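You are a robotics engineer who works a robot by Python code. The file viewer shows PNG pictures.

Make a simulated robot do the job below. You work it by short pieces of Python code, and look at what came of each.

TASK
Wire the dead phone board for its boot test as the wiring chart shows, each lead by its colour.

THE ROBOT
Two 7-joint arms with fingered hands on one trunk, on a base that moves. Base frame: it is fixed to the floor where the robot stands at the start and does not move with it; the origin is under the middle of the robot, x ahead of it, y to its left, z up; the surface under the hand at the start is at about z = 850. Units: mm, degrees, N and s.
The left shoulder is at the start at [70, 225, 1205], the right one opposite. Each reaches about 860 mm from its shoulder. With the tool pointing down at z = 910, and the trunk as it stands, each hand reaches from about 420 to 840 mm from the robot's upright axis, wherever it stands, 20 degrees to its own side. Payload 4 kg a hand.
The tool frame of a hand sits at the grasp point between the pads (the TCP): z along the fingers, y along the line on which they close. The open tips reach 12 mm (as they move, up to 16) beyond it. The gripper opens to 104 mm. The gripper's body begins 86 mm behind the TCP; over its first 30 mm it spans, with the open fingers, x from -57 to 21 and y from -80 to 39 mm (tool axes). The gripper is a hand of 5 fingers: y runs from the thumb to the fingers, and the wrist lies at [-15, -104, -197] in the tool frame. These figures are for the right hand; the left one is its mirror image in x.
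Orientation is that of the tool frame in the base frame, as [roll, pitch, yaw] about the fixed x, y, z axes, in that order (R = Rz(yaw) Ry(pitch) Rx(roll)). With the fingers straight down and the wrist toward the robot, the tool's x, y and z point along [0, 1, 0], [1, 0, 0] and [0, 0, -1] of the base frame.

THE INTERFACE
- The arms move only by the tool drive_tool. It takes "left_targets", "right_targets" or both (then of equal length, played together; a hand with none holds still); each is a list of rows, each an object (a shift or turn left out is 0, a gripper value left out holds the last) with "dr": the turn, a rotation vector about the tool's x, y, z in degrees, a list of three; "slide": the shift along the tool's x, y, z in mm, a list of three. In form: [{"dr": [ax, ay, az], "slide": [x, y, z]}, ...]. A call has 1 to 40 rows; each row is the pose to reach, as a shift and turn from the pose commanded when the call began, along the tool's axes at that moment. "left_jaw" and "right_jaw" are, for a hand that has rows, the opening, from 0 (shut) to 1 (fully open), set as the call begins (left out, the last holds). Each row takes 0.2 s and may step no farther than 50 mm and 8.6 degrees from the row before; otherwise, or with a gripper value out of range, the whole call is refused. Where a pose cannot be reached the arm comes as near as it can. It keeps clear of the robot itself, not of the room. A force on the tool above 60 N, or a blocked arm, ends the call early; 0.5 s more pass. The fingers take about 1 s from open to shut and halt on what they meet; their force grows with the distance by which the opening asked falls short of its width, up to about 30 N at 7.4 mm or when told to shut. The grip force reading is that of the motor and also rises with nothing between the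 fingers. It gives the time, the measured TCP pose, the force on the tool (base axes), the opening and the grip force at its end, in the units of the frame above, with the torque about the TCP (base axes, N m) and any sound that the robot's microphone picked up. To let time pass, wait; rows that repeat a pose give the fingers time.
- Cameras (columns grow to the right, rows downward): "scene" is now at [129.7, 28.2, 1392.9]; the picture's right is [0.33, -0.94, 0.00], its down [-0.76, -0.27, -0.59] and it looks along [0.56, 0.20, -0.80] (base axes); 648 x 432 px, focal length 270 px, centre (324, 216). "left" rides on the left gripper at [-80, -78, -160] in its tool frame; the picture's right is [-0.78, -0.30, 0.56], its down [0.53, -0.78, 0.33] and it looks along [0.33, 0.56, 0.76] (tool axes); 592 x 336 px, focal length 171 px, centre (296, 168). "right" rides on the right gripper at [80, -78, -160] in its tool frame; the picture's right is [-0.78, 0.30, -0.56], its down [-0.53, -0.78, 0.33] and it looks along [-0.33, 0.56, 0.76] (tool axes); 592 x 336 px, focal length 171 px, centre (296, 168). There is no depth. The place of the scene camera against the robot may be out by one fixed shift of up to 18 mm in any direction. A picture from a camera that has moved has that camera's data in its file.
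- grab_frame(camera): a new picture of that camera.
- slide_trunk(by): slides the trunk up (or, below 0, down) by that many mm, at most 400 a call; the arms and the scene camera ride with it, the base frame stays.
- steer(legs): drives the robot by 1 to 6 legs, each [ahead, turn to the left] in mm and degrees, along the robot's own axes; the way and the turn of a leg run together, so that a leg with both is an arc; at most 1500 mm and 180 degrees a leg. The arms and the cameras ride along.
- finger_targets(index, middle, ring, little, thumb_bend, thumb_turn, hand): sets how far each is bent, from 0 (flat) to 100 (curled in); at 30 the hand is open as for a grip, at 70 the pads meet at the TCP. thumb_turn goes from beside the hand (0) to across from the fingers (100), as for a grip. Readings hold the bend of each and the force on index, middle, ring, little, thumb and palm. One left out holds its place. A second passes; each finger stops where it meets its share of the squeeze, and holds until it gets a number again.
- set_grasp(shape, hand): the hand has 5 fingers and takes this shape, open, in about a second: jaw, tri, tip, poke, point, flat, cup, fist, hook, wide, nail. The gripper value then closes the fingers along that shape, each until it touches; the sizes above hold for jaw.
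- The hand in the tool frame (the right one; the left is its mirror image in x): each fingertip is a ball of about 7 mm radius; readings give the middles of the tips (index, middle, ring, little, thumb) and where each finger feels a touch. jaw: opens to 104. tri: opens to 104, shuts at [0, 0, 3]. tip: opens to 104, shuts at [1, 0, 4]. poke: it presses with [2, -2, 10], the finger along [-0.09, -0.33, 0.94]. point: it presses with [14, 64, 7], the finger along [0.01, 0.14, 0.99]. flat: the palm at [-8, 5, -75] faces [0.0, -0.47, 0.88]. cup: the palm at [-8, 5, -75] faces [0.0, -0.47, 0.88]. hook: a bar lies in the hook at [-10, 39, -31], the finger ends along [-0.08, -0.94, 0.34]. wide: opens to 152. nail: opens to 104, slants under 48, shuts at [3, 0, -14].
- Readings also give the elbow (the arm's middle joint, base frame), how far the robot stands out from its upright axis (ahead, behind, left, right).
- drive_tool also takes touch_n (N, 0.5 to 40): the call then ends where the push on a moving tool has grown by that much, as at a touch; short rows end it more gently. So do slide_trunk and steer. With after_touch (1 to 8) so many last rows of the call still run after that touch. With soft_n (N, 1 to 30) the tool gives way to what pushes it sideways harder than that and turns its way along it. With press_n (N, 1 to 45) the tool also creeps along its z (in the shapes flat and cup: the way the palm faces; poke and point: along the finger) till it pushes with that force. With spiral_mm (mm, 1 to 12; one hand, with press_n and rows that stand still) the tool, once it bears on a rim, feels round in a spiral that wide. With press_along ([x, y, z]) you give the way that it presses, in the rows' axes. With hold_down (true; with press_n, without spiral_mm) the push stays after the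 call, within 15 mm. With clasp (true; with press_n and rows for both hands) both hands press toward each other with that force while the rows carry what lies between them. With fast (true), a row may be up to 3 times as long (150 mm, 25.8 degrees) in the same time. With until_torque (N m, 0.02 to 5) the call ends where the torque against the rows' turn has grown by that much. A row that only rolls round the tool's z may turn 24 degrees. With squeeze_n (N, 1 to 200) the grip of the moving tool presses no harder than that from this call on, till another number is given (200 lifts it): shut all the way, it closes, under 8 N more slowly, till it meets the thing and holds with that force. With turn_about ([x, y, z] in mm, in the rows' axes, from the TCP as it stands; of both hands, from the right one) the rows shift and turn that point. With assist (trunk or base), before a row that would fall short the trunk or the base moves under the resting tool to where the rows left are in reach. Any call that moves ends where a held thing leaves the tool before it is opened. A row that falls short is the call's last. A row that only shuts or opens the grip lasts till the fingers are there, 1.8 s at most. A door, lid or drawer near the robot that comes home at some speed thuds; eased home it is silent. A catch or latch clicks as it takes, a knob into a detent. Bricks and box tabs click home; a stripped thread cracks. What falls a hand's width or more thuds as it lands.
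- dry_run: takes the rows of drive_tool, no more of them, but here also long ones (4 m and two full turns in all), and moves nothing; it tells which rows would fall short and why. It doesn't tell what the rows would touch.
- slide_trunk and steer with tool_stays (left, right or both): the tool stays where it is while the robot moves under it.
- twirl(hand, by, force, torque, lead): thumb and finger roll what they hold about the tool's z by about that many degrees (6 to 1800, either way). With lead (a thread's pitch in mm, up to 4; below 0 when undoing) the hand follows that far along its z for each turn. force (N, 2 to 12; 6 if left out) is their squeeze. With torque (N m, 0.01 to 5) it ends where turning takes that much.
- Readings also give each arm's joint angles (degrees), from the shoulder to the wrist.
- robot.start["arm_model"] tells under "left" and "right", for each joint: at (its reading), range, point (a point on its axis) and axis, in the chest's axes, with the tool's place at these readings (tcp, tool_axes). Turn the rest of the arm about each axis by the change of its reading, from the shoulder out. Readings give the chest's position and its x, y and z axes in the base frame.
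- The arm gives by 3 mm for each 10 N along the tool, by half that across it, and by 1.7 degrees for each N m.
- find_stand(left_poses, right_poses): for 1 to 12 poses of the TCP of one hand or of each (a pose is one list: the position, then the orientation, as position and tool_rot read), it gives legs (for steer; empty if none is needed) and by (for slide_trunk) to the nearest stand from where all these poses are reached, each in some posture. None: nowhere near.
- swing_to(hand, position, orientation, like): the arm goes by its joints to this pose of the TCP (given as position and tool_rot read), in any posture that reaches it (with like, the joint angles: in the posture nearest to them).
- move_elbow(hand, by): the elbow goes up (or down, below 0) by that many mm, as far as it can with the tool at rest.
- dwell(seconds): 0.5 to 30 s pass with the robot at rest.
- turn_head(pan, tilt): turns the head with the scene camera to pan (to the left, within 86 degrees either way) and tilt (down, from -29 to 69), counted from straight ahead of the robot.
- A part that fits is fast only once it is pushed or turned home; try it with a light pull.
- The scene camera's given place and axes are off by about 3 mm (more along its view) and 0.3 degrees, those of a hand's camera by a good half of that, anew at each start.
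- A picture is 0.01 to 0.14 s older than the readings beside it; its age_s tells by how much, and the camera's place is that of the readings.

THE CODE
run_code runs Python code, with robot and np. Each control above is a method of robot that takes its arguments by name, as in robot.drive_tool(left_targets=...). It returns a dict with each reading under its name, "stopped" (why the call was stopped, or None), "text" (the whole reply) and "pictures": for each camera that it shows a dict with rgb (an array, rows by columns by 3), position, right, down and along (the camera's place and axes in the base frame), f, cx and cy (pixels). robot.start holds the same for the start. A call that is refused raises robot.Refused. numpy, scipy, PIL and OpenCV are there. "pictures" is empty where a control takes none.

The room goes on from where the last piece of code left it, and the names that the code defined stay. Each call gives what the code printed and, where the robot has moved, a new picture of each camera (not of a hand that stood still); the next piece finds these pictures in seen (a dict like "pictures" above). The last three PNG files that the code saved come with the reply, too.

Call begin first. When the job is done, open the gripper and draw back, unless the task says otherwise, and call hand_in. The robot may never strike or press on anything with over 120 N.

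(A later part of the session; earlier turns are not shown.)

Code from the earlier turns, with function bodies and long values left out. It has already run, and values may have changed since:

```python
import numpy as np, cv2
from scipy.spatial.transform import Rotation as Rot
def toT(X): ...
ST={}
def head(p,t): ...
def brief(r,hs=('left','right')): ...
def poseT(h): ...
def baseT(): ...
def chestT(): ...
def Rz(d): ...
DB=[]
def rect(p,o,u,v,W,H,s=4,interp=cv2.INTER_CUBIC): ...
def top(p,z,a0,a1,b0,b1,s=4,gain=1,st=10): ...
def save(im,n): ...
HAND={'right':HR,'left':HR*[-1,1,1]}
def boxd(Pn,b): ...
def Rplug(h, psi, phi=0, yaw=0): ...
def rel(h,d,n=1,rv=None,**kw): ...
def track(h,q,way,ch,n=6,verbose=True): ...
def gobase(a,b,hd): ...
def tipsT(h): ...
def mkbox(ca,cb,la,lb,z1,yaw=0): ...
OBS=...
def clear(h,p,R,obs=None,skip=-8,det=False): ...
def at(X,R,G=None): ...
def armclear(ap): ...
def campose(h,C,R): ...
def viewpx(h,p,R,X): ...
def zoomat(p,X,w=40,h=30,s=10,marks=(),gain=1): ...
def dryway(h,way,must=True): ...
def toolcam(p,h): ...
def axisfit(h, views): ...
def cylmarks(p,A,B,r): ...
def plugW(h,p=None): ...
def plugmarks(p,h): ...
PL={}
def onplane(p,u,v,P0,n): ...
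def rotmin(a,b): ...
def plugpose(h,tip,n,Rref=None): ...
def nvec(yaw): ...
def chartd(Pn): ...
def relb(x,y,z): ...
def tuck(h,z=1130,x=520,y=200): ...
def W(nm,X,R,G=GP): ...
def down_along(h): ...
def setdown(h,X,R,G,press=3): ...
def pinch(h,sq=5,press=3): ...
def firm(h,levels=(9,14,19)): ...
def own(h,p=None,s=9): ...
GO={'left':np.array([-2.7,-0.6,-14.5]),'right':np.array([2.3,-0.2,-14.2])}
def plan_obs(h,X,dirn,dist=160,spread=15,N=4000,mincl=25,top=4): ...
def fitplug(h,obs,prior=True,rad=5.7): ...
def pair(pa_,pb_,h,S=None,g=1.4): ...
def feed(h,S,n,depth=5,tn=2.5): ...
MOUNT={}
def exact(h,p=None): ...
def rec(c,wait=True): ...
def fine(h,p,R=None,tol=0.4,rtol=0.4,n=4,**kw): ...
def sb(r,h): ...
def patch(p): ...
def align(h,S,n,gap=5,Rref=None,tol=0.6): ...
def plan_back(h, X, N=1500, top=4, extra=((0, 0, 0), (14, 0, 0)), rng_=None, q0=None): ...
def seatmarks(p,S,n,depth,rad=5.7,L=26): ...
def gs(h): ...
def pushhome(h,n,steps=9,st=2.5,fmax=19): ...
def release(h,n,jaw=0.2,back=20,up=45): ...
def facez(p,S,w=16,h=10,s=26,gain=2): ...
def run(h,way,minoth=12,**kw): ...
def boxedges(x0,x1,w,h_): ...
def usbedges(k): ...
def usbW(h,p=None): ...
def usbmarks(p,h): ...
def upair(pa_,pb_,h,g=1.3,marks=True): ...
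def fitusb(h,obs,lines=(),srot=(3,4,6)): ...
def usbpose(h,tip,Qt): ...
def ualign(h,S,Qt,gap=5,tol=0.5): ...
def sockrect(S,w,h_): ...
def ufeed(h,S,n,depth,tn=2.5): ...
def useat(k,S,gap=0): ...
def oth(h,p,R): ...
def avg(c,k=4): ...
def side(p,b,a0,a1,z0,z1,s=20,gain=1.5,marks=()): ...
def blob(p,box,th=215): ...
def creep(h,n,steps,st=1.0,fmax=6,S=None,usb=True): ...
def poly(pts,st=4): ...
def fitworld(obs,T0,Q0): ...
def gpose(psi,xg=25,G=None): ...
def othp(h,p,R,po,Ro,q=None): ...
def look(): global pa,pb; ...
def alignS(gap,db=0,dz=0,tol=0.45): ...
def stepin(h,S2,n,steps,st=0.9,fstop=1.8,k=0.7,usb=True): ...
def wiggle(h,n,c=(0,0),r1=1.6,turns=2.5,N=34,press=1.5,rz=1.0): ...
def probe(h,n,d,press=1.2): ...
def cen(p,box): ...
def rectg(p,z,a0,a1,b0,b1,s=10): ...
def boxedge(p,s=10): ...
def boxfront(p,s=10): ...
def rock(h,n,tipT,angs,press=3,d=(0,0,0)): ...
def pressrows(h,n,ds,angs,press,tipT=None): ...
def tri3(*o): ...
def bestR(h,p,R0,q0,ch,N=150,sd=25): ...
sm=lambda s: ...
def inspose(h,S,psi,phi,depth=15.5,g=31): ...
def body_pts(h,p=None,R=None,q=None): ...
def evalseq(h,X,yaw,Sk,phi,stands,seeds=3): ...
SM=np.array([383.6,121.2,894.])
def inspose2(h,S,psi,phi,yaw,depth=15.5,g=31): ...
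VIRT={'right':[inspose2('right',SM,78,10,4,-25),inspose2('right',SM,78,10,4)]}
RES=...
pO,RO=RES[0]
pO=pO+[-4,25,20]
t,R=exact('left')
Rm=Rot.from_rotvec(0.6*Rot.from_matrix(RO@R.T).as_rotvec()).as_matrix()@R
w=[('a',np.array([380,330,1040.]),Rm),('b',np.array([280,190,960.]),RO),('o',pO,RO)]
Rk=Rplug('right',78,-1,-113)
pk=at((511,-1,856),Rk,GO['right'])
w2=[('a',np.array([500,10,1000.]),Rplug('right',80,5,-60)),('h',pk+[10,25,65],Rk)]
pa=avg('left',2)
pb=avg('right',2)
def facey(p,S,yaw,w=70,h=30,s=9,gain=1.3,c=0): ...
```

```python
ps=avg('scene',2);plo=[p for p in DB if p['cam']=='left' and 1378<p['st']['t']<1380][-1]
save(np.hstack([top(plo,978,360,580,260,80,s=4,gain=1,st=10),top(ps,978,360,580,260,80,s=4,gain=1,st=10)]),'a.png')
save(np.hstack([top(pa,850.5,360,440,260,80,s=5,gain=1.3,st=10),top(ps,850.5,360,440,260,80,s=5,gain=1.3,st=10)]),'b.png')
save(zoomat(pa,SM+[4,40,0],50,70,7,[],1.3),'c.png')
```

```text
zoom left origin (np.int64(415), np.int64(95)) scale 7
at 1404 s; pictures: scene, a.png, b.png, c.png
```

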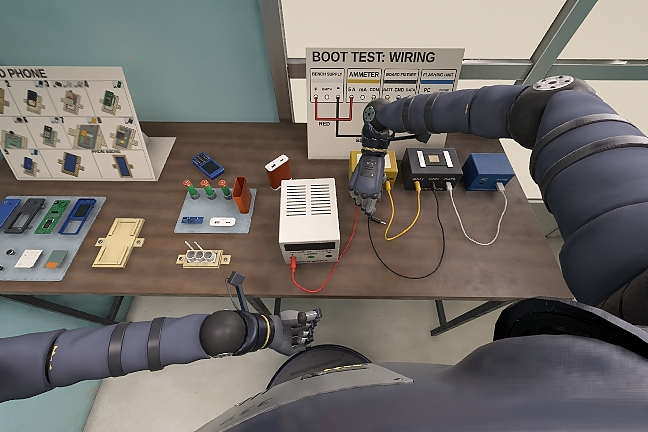

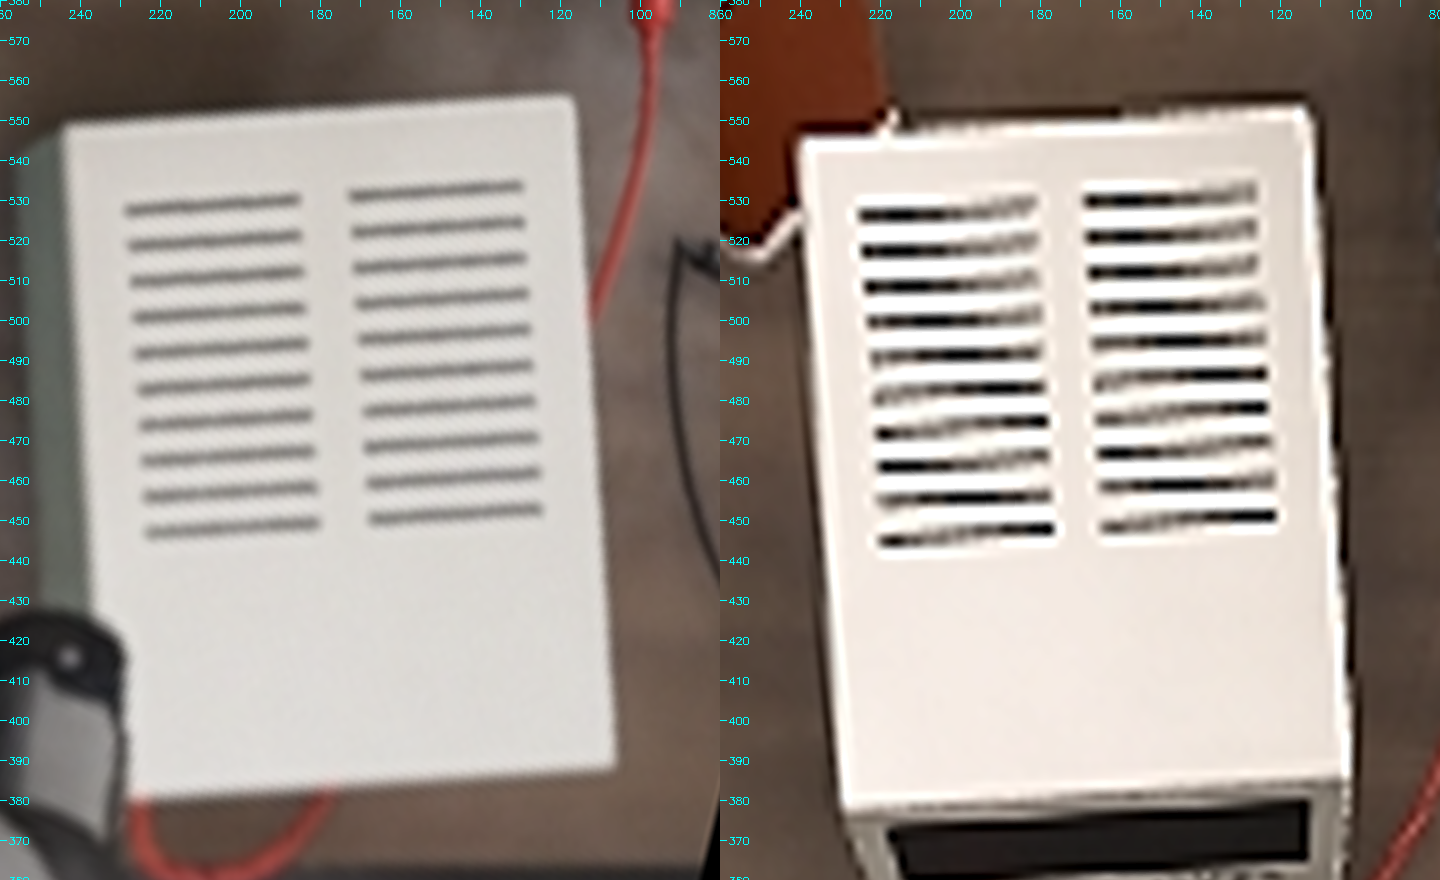

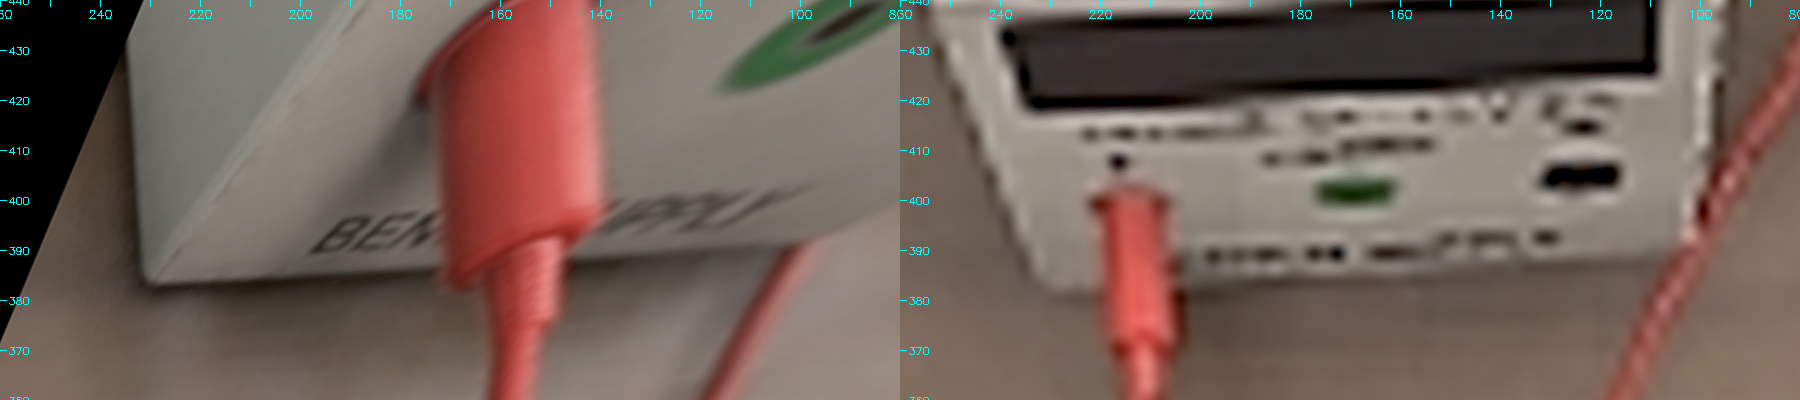

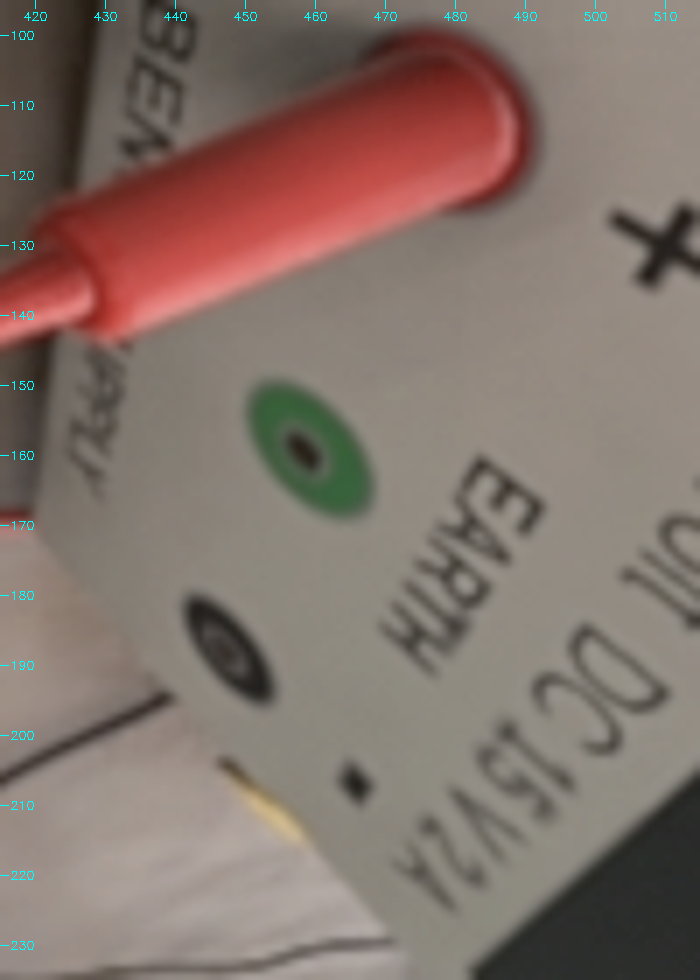

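```python
print(poseT('right'),poseT('left'),baseT())
print(OBS.keys(), VIRT)
pr=avg('right',3);pa=avg('left',3);ps=rec('scene')
from PIL import Image
Image.fromarray(top(pr,856,440,580,60,-80,6,1.4)).save('a.png')
Image.fromarray(cv2.resize(pa['rgb'],None,fx=2,fy=2,interpolation=cv2.INTER_CUBIC)).save('b.png')
Image.fromarray(cv2.resize(ps['rgb'],None,fx=2,fy=2,interpolation=cv2.INTER_CUBIC)).save('c.png')
```

```text
(array([517. ,   8.7, 903.5]), array([[-0.4, -0.9, -0.1],
       [-0.9,  0.4, -0.2],
       [ 0.2,  0. , -1. ]])) (array([252.3, 137. , 860.5]), array([[-1. , -0.1,  0.2],
       [-0.3,  0.2, -1. ],
       [ 0. , -1. , -0.2]])) [  2.3 113.4  15.8]
dict_keys(['sup', 'amm', 'fix', 'fla', 'pbank', 'tray', 'holder', 'chart', 'card', 'redplug', 'usbA', 'usbC', 'phone', 'clamp', 'gnd', 'batt', 'com', 'redplus']) {'right': [(array([328.3, 119.6, 879.8]), array([[ 1. ,  0.1,  0.2],
       [ 0. , -1. ,  0.2],
       [ 0.2, -0.2, -1. ]])), (array([368.7, 122.5, 879.8]), array([[ 1. ,  0.1,  0.2],
       [ 0. , -1. ,  0.2],
       [ 0.2, -0.2, -1. ]]))]}
at 1407 s; pictures: scene, a.png, b.png, c.png
```

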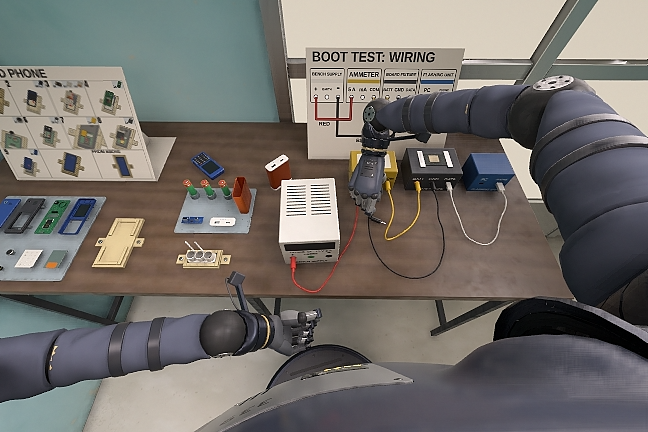

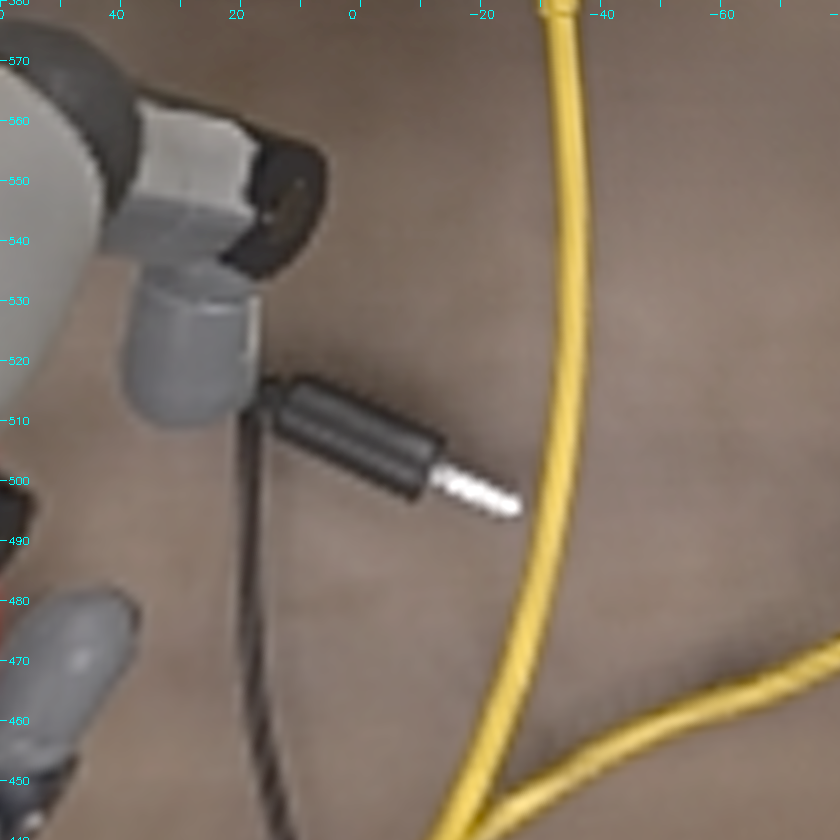

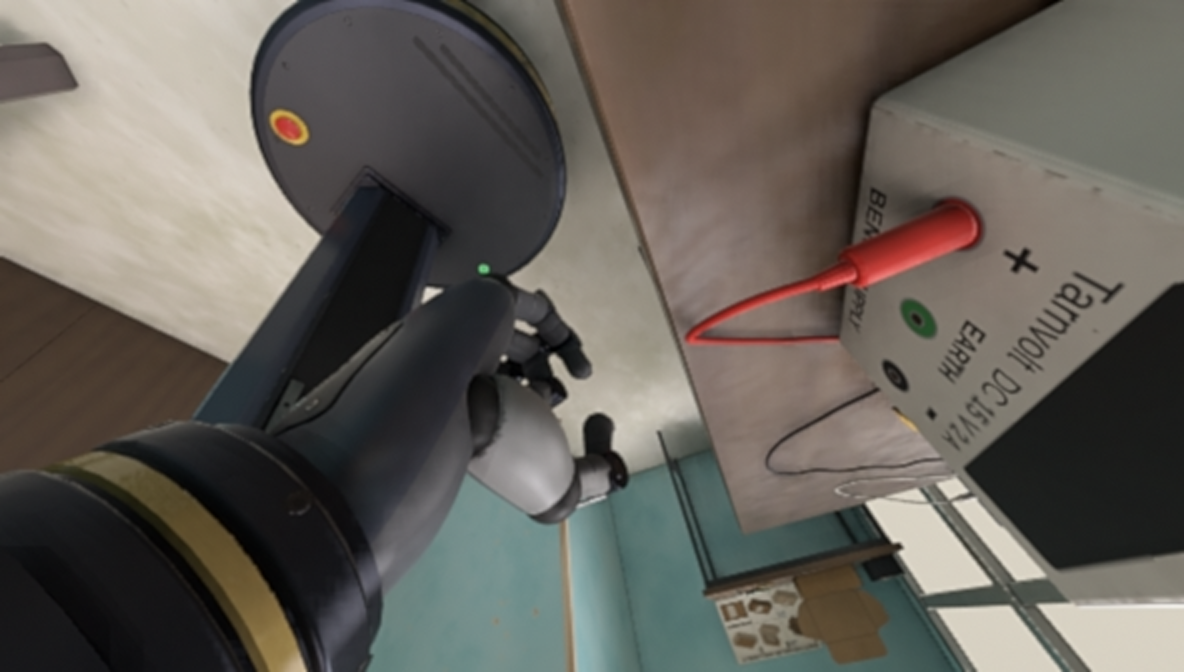

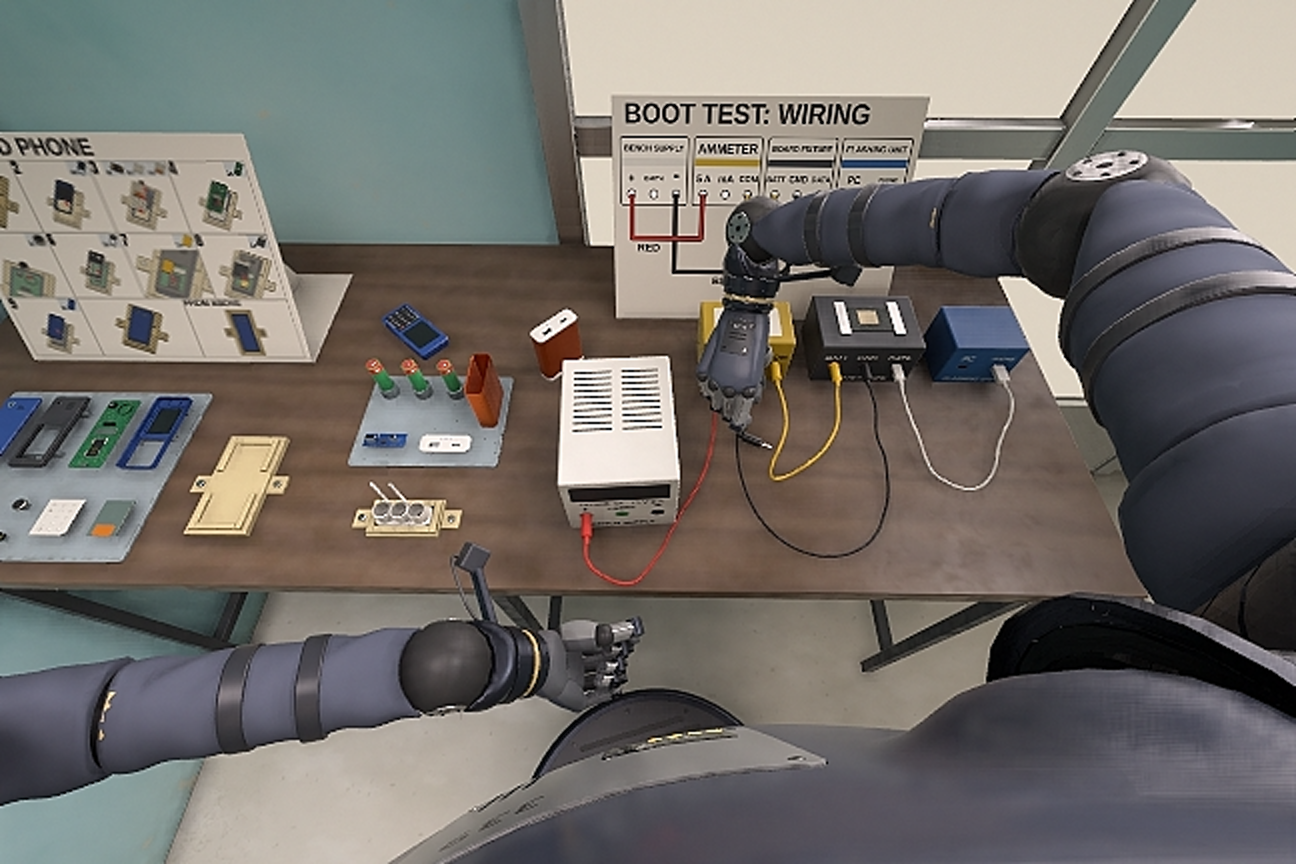

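```python
OBS['sup']=mkbox(468,175,169,131,978,3.7)
h='right';print(GO, OBS['redplug'],OBS['redplus'])
XK=np.array([507.3,2.0]);Rk=Rplug('right',78,-1,-113.3)
pk=at((XK[0],XK[1],869),Rk,GO[h]);print(pk,clear(h,pk,Rk,det=True))
run(h,[('h',pk+[0,0,16],Rk)]);fine(h,pk+[0,0,16],Rk,tol=0.8)
print(tipsT(h))
pr=avg('right',3)
save(np.hstack([top(pr,856,460,560,60,-50,6,1.4)]),'a.png');save(own(h,pr),'b.png')
```

```text
{'left': array([ -2.7,  -0.6, -14.5]), 'right': array([  2.3,  -0.2, -14.2])} {'c': array([590. ,  46.8,   0. ]), 'b': [-23.0, 23.0, -6.0, 6.0, 850.3, 895], 'yaw': 0} {'c': array([352., 204.,   0.]), 'b': [-27.5, 27.5, -6.0, 6.0, 850.3, 900], 'yaw': 4}
[506.6   1.5 854.6] {'redplug': 24.5, 'com': 9.6, 'tab': 10.3}
(array([491.5,   8. , 883.6]), array([524.8,  -7.1, 884. ]))
at 1412 s; pictures: scene, right, a.png, b.png
```

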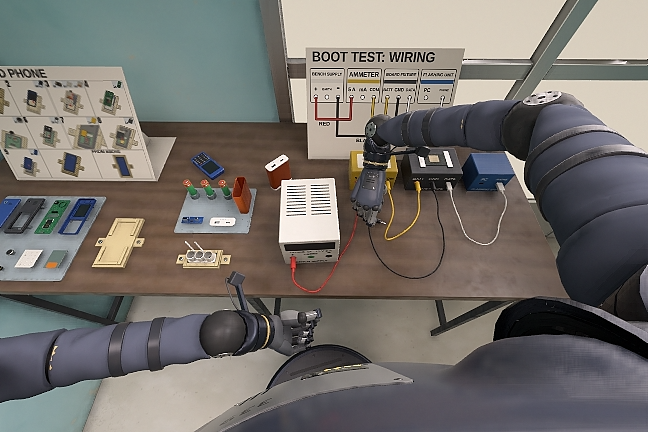

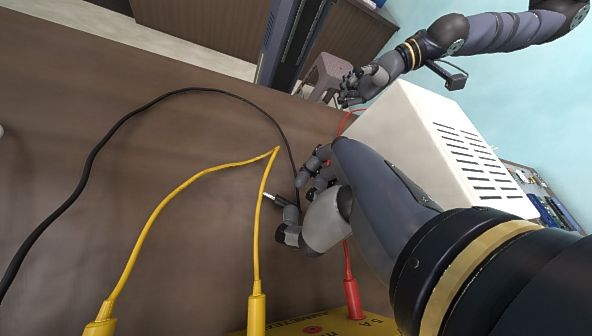

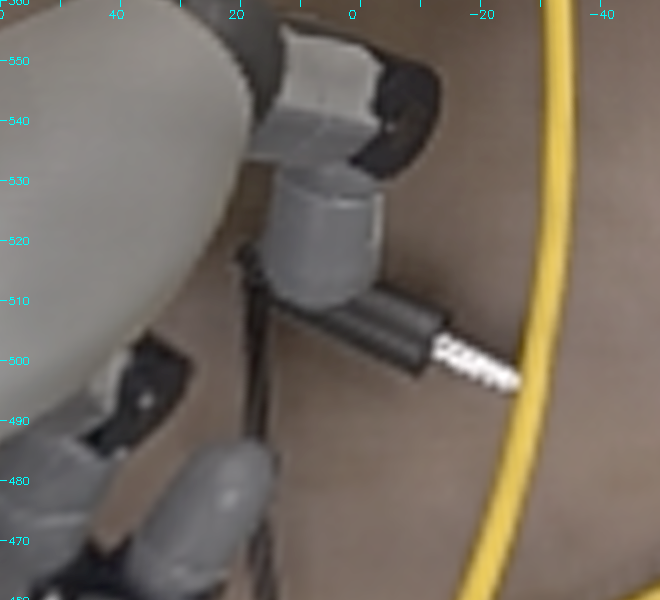

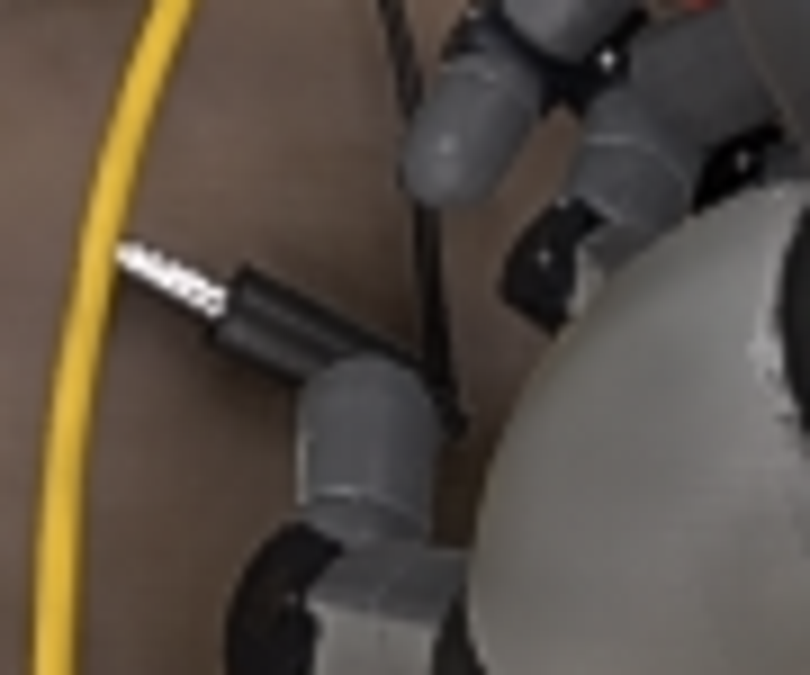

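```python
XK=np.array([507.2,1.0])
setdown(h,XK,Rk,GO[h],press=4)
p1=avg('right',2)
pinch(h)
GRP=exact(h);print(GRP[0],ST['right_touch'],ST['right_finger forces'])
p2=avg('right',3)
save(np.hstack([own(h,p1,7),own(h,p2,7)]),'a.png');save(top(p2,856,460,560,60,-50,6,1.4),'b.png')
```

```text
down (array([490.8,   8.9, 858.7]), array([525.3,  -4.7, 859.5])) [ 0.2 -1.1  3.6]
  tips [2.7, 17.8, -14.0] [1.8, -19.3, -15.3] touch [[-2.7, -19.9, -7.5]] ff [0.0, 0.0, 0.1, 0.1, 3.5, 0.0] gap 22.5
pinch None (array([498.7,   4. , 857.5]), array([520.5,  -3.4, 859.5])) [ 0.2 -0.4  2.8]
  tips [4.9, 9.6, -14.1] [3.5, -13.3, -16.7] touch [[4.9, 4.0, -14.6], [2.1, -7.9, -13.2]] ff [4.9, 0.0, 0.0, 0.0, 7.0, 0.1] gap 7.1
[507.1   1.2 841.8] [[4.9, 4.0, -14.6], None, None, None, [2.1, -7.9, -13.2]] [4.9, 0.0, 0.0, 0.0, 7.0, 0.1]
at 1423 s; pictures: scene, right, a.png, b.png
```

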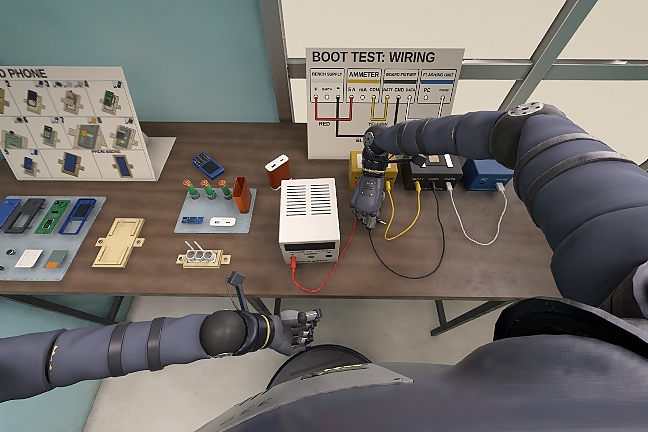

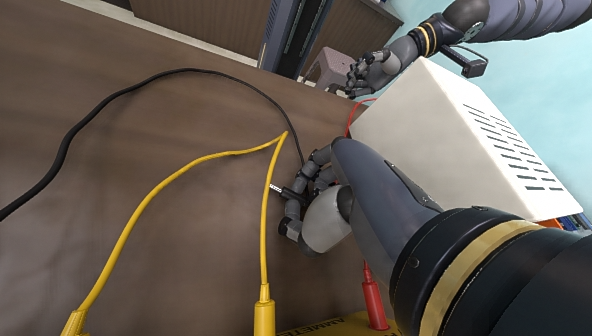

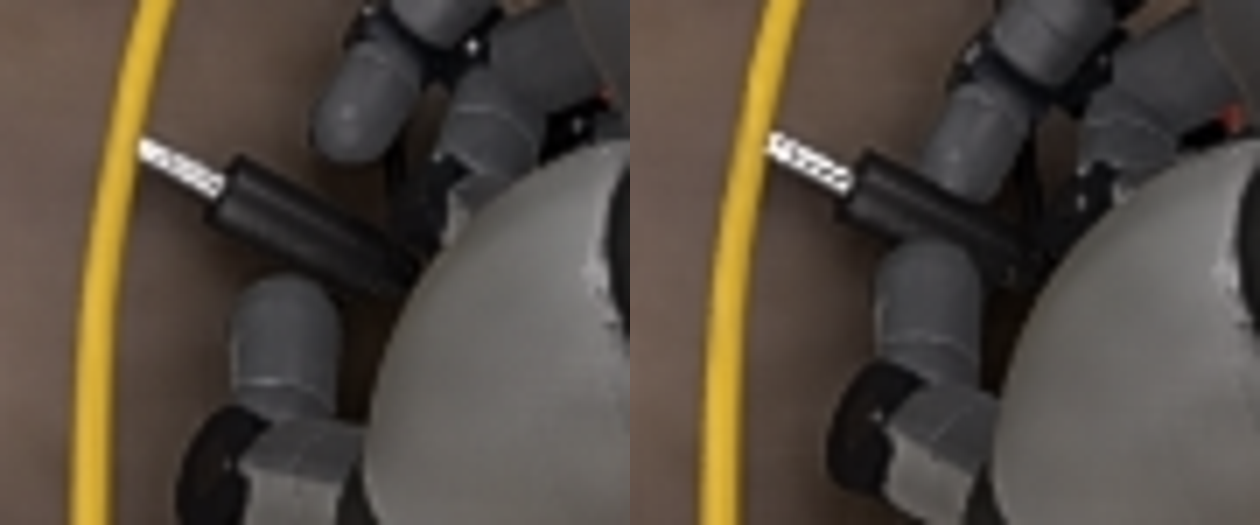

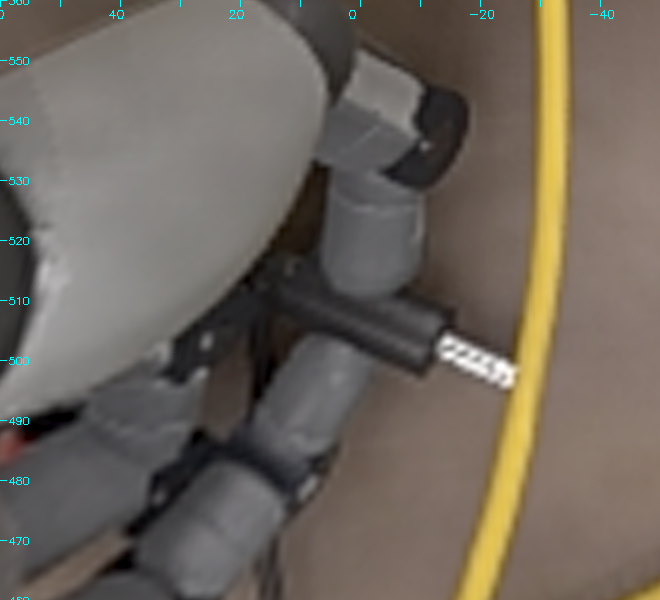

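```python
tip=np.array([496.5,-27.2,856.2]);PL[h]=(GRP[1].T@(tip-GRP[0]),GRP[1].T@nvec(-112))
r=rel(h,(0,2,8),2);gs(h)
r=rel(h,(-4,6,34),5);gs(h);print(toT(r['right_wrist_force']))
p2=avg('right',3)
T,d=plugW(h,p2);print(T,d)
save(zoomat(p2,T-20*d,36,26,13,plugmarks(p2,h),1.5),'a.png')
```

```text
tips [4.9, 9.6, -14.1] [2.6, -13.5, -15.0] touch [[3.9, 3.6, -14.3], [2.1, -7.4, -14.7]] ff [4.6, 0.0, 0.1, 0.1, 4.5, 0.1] gap 7.0
  tips [4.9, 9.6, -14.1] [2.6, -13.5, -15.0] touch [[4.3, 4.3, -14.3], [2.7, -7.8, -14.0]] ff [4.7, 0.0, 0.0, 0.0, 4.6, 0.0] gap 7.0
[ 0.4 -0.3 -0.4]
[491.5 -17.4 898.4] [-0.4 -0.9 -0. ]
zoom right origin (np.int64(250), np.int64(167)) scale 13
at 1427 s; pictures: scene, right, a.png
```

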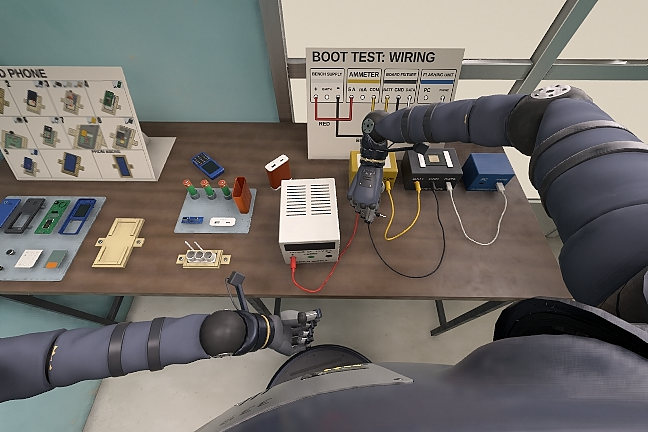

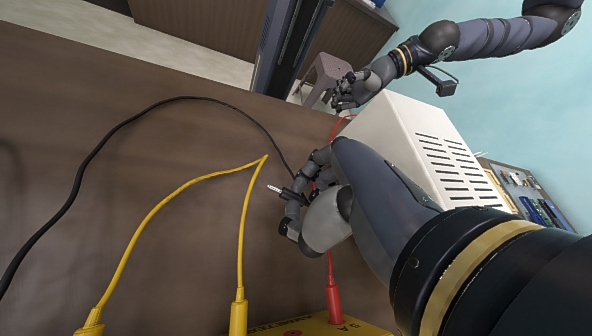

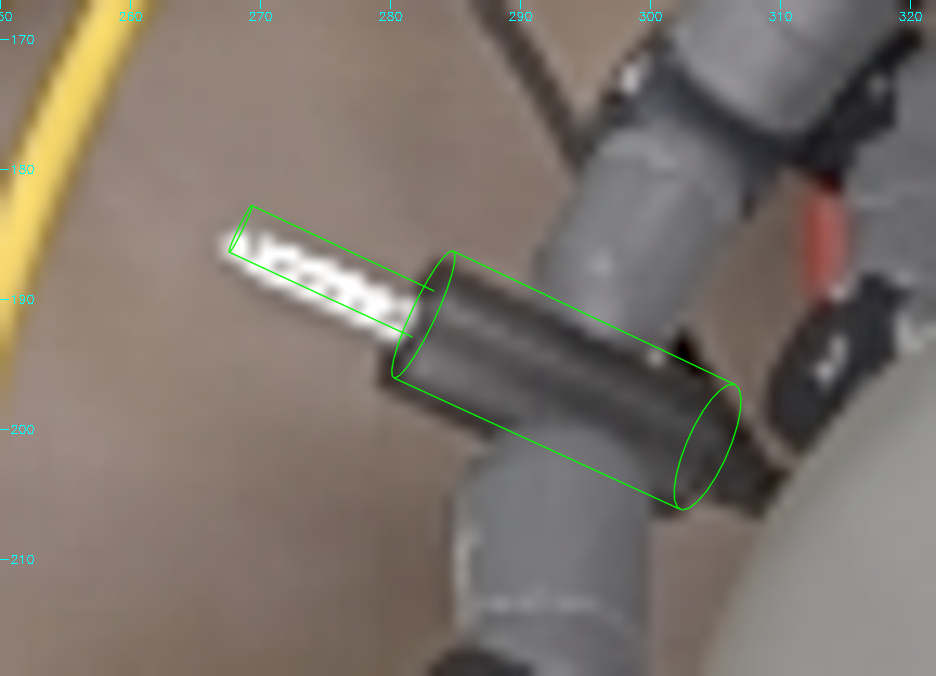

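```python
fitplug(h,[(p2,'tip',(267.3,185.5)),(p2,'root',(281.3,192.0)),(p2,'axis',(303,202))])
n=nvec(3.7)
SM=onplane(pa,447.6,187.8,(387,120,900),n);print('SM from left',SM)
SM=np.array([386.7,125,894.])
Rref=Rplug('right',78,10,3.7)
pI,RI=plugpose(h,SM-22*n,n,Rref);print(pI,clear(h,pI,RI,det=True),oth(h,pI,RI))
pI2,RI2=plugpose(h,SM+15.5*n,n,Rref);print(pI2,clear(h,pI2,RI2,det=True),oth(h,pI2,RI2))
way=[('a',np.array([470,0,893.]),Rplug('right',78,0,-100)),('b',np.array([410,-10,893.]),Rplug('right',78,0,-60)),('c',np.array([330,50,888.]),Rplug('right',78,5,-12)),('d',pI-[8,0,0],RI)]
for nm,p,R in way:print(nm,clear(h,p,R,det=True),oth(h,p,R))
run(h,way[:3],step=14,rstep=4);gs(h);print(toT(ST['right_wrist_force']))
p2=avg('right',2);T,d=plugW(h,p2)
save(zoomat(p2,T-20*d,36,26,10,plugmarks(p2,h),1.5),'a.png')
```

```text
tip [33.2 -2.7 -7.7] dir [97.9 -2.6 20.2] psi 78.3 side -1.5 grasp-to-root 14.7 res [ 0.  -0.1  0.1  0.1  0.1 -0.  -0.1  0.1 -0.3 -0.5  0.   0. ]
SM from left [386.7 124.8 891.1]
[333.7 122.2 879.6] {} 39
[371.2 124.6 879.6] {'sup': 2.7} 67
a {} 212
b {} 155
c {} 86
d {} 34
  tips [4.9, 9.6, -14.1] [2.6, -13.5, -15.0] touch [[4.4, 4.3, -13.8], [1.8, -6.7, -13.5]] ff [4.5, 0.0, 0.1, 0.0, 4.4, 0.0] gap 6.8
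[-0.2 -0.4 -0.2]
zoom right origin (np.int64(249), np.int64(168)) scale 10
at 1435 s; pictures: scene, right, a.png
```

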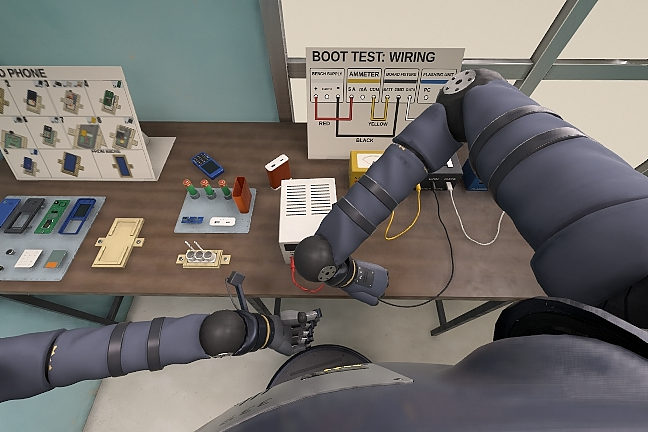

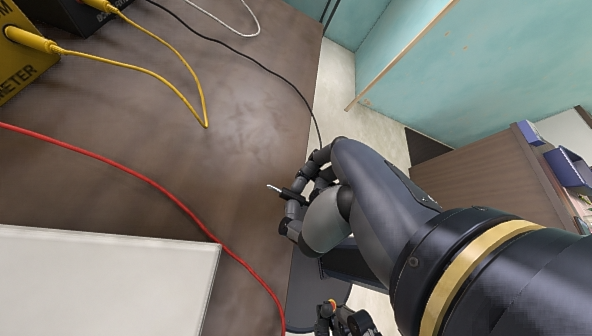

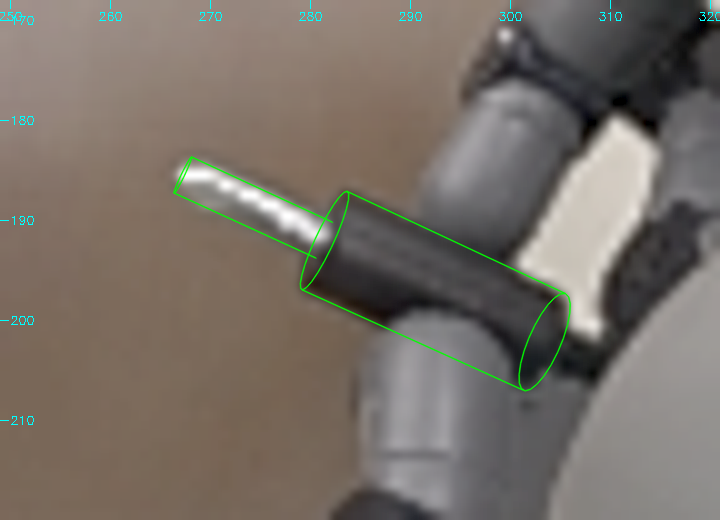

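```python
def nearest(h,p,R,k='sup',m=8):
    o=OBS[k];Hh=HAND[h];Pn=Hh@R.T+p;d=boxd((Pn-o['c'])@Rz(o['yaw']),o['b']);i=np.argsort(d)
    out=[]
    for j in i:
        if all(np.linalg.norm(Hh[j]-q)>20 for q in out):
            out.append(Hh[j]);print(np.round(Hh[j]),np.round(Pn[j]),round(d[j],1))
        if len(out)>=m:break
nearest(h,pI2,RI2)
print(pI2+RI2@MOUNT[h][0])
print(toT(ST['right_elbow']), pI2+RI2@np.array([-15,-104,-197]))
pr=avg('right',3)
save(top(pr,978,360,460,200,60,6),'a.png')
```

```text
[ 24. -31. -70.] [380. 143. 957.] 5.2
[ 12. -35. -18.] [378. 156. 906.] 6.5
[ 15. -28. -46.] [376. 144. 932.] 9.3
[ 21. -10. -73.] [377. 122. 956.] 9.3
[ 15.   5. -46.] [377. 112. 926.] 10.1
[  9.  20. -15.] [378. 102. 892.] 10.3
[ 10. -47. -36.] [372. 164. 924.] 11.9
[ 18.  11. -73.] [375. 101. 952.] 13.1
[ 416.1  172.8 1063.3]
[ 453.8  -68.2 1245.7] [ 314.9  191.9 1084.9]
at 1437 s; pictures: scene, a.png
```

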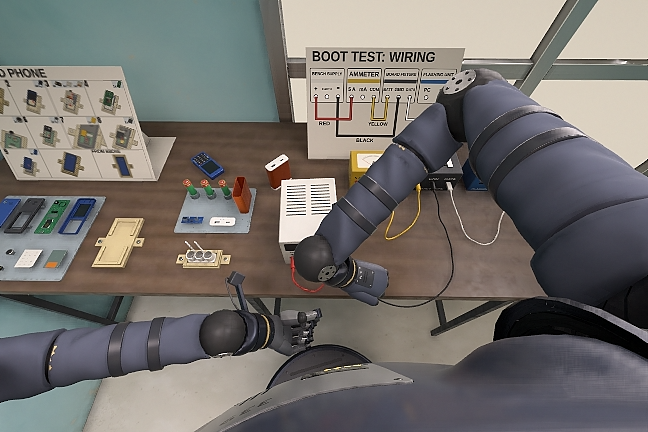

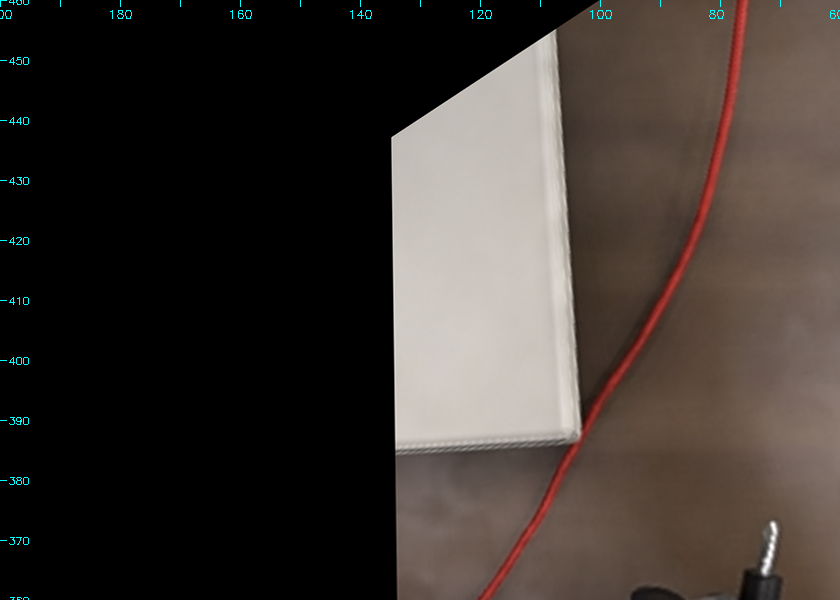

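```python
VIRT={}
SM=np.array([385.5,124.5,892.5])
pI,RI=plugpose(h,SM-20*n,n,Rref)
run(h,[('d',pI-[8,0,0],RI),('e',pI,RI)],step=12,rstep=4);gs(h)
align(h,SM,n,gap=20,Rref=Rref,tol=0.8)
pa=avg('left',3);pb=avg('right',3);ps=avg('scene',2)
save(pair(pa,pb,h,SM),'a.png')
save(cv2.resize(pa['rgb'],None,fx=2,fy=2,interpolation=cv2.INTER_CUBIC),'b.png')
save(zoomat(ps,SM-10*n,30,24,14,[SM],1.3),'c.png')
```

```text
tips [4.9, 9.6, -14.1] [2.6, -13.5, -15.0] touch [[4.1, 4.4, -14.2], [2.0, -7.4, -14.2]] ff [4.6, 0.1, 0.0, 0.0, 4.3, 0.0] gap 6.8
aligned [-19.4  -1.    0.6] [99.7  7.2  0. ] 5
zoom left origin (np.int64(371), np.int64(171)) scale 10
zoom right origin (np.int64(257), np.int64(174)) scale 15
zoom scene origin (np.int64(299), np.int64(236)) scale 14
at 1447 s; pictures: scene, right, a.png, b.png, c.png
```

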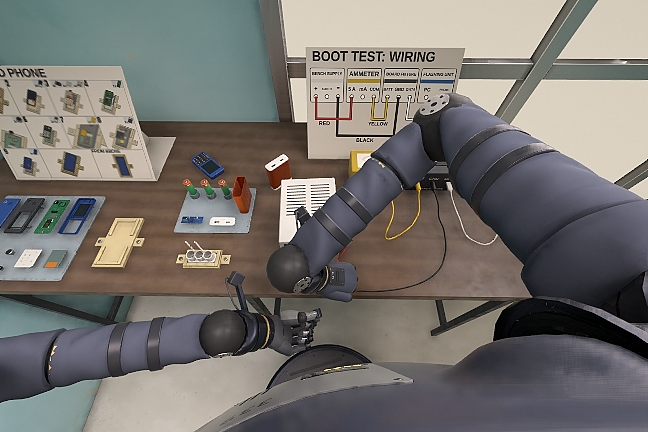

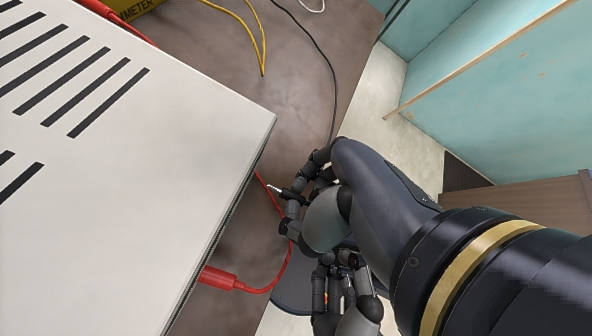

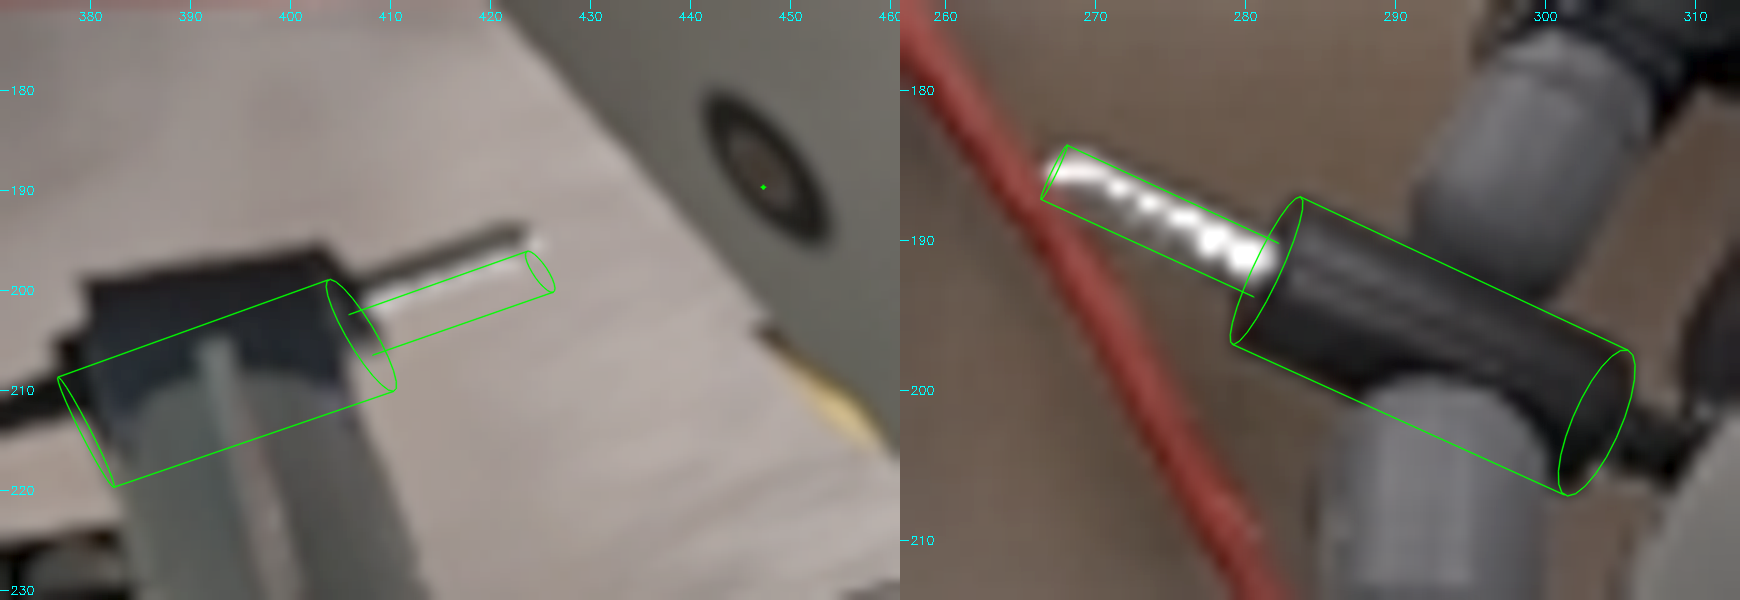

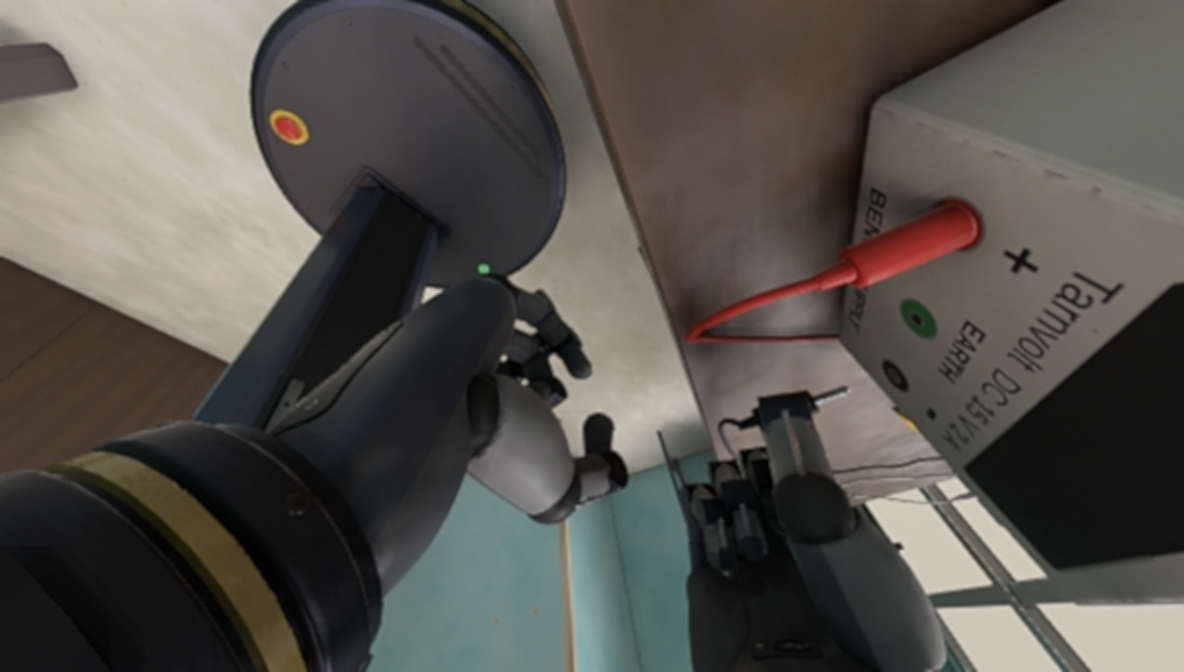

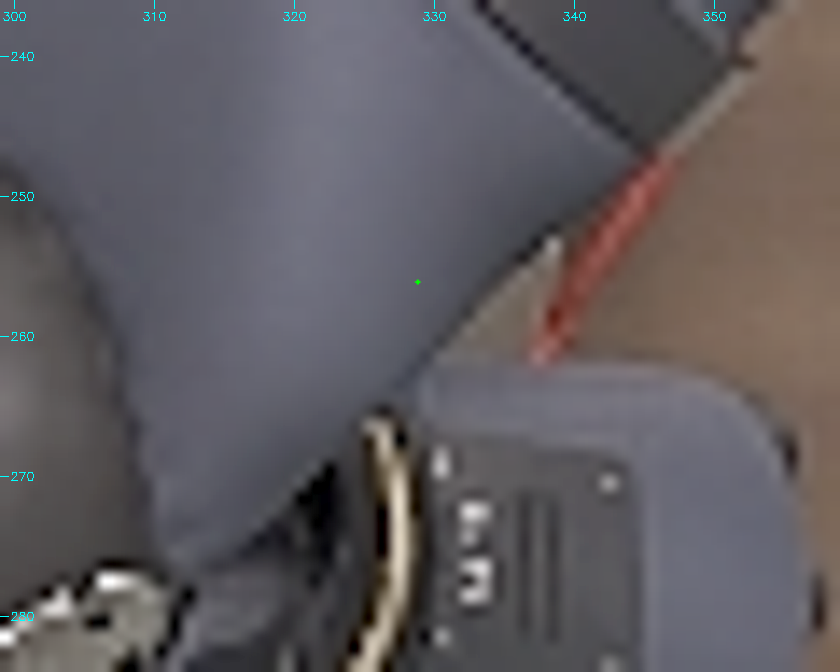

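```python
pa=avg('left',5)
T,d=plugW(h,pa)
save(zoomat(pa,T-12*d,48,26,16,[],2.0),'a.png')
print(pa['position'])
for nm,uv in dict(minus=(447.6,187.8),earth=(459.2,159.4)).items():print(nm,onplane(pa,*uv,(385,124,900),n))
```

```text
zoom left origin (np.int64(363), np.int64(177)) scale 16
[295.6 296.5 959.8]
minus [384.7 128.5 892.6]
earth [382.  170.4 892.8]
at 1450 s; pictures: scene, a.png
```

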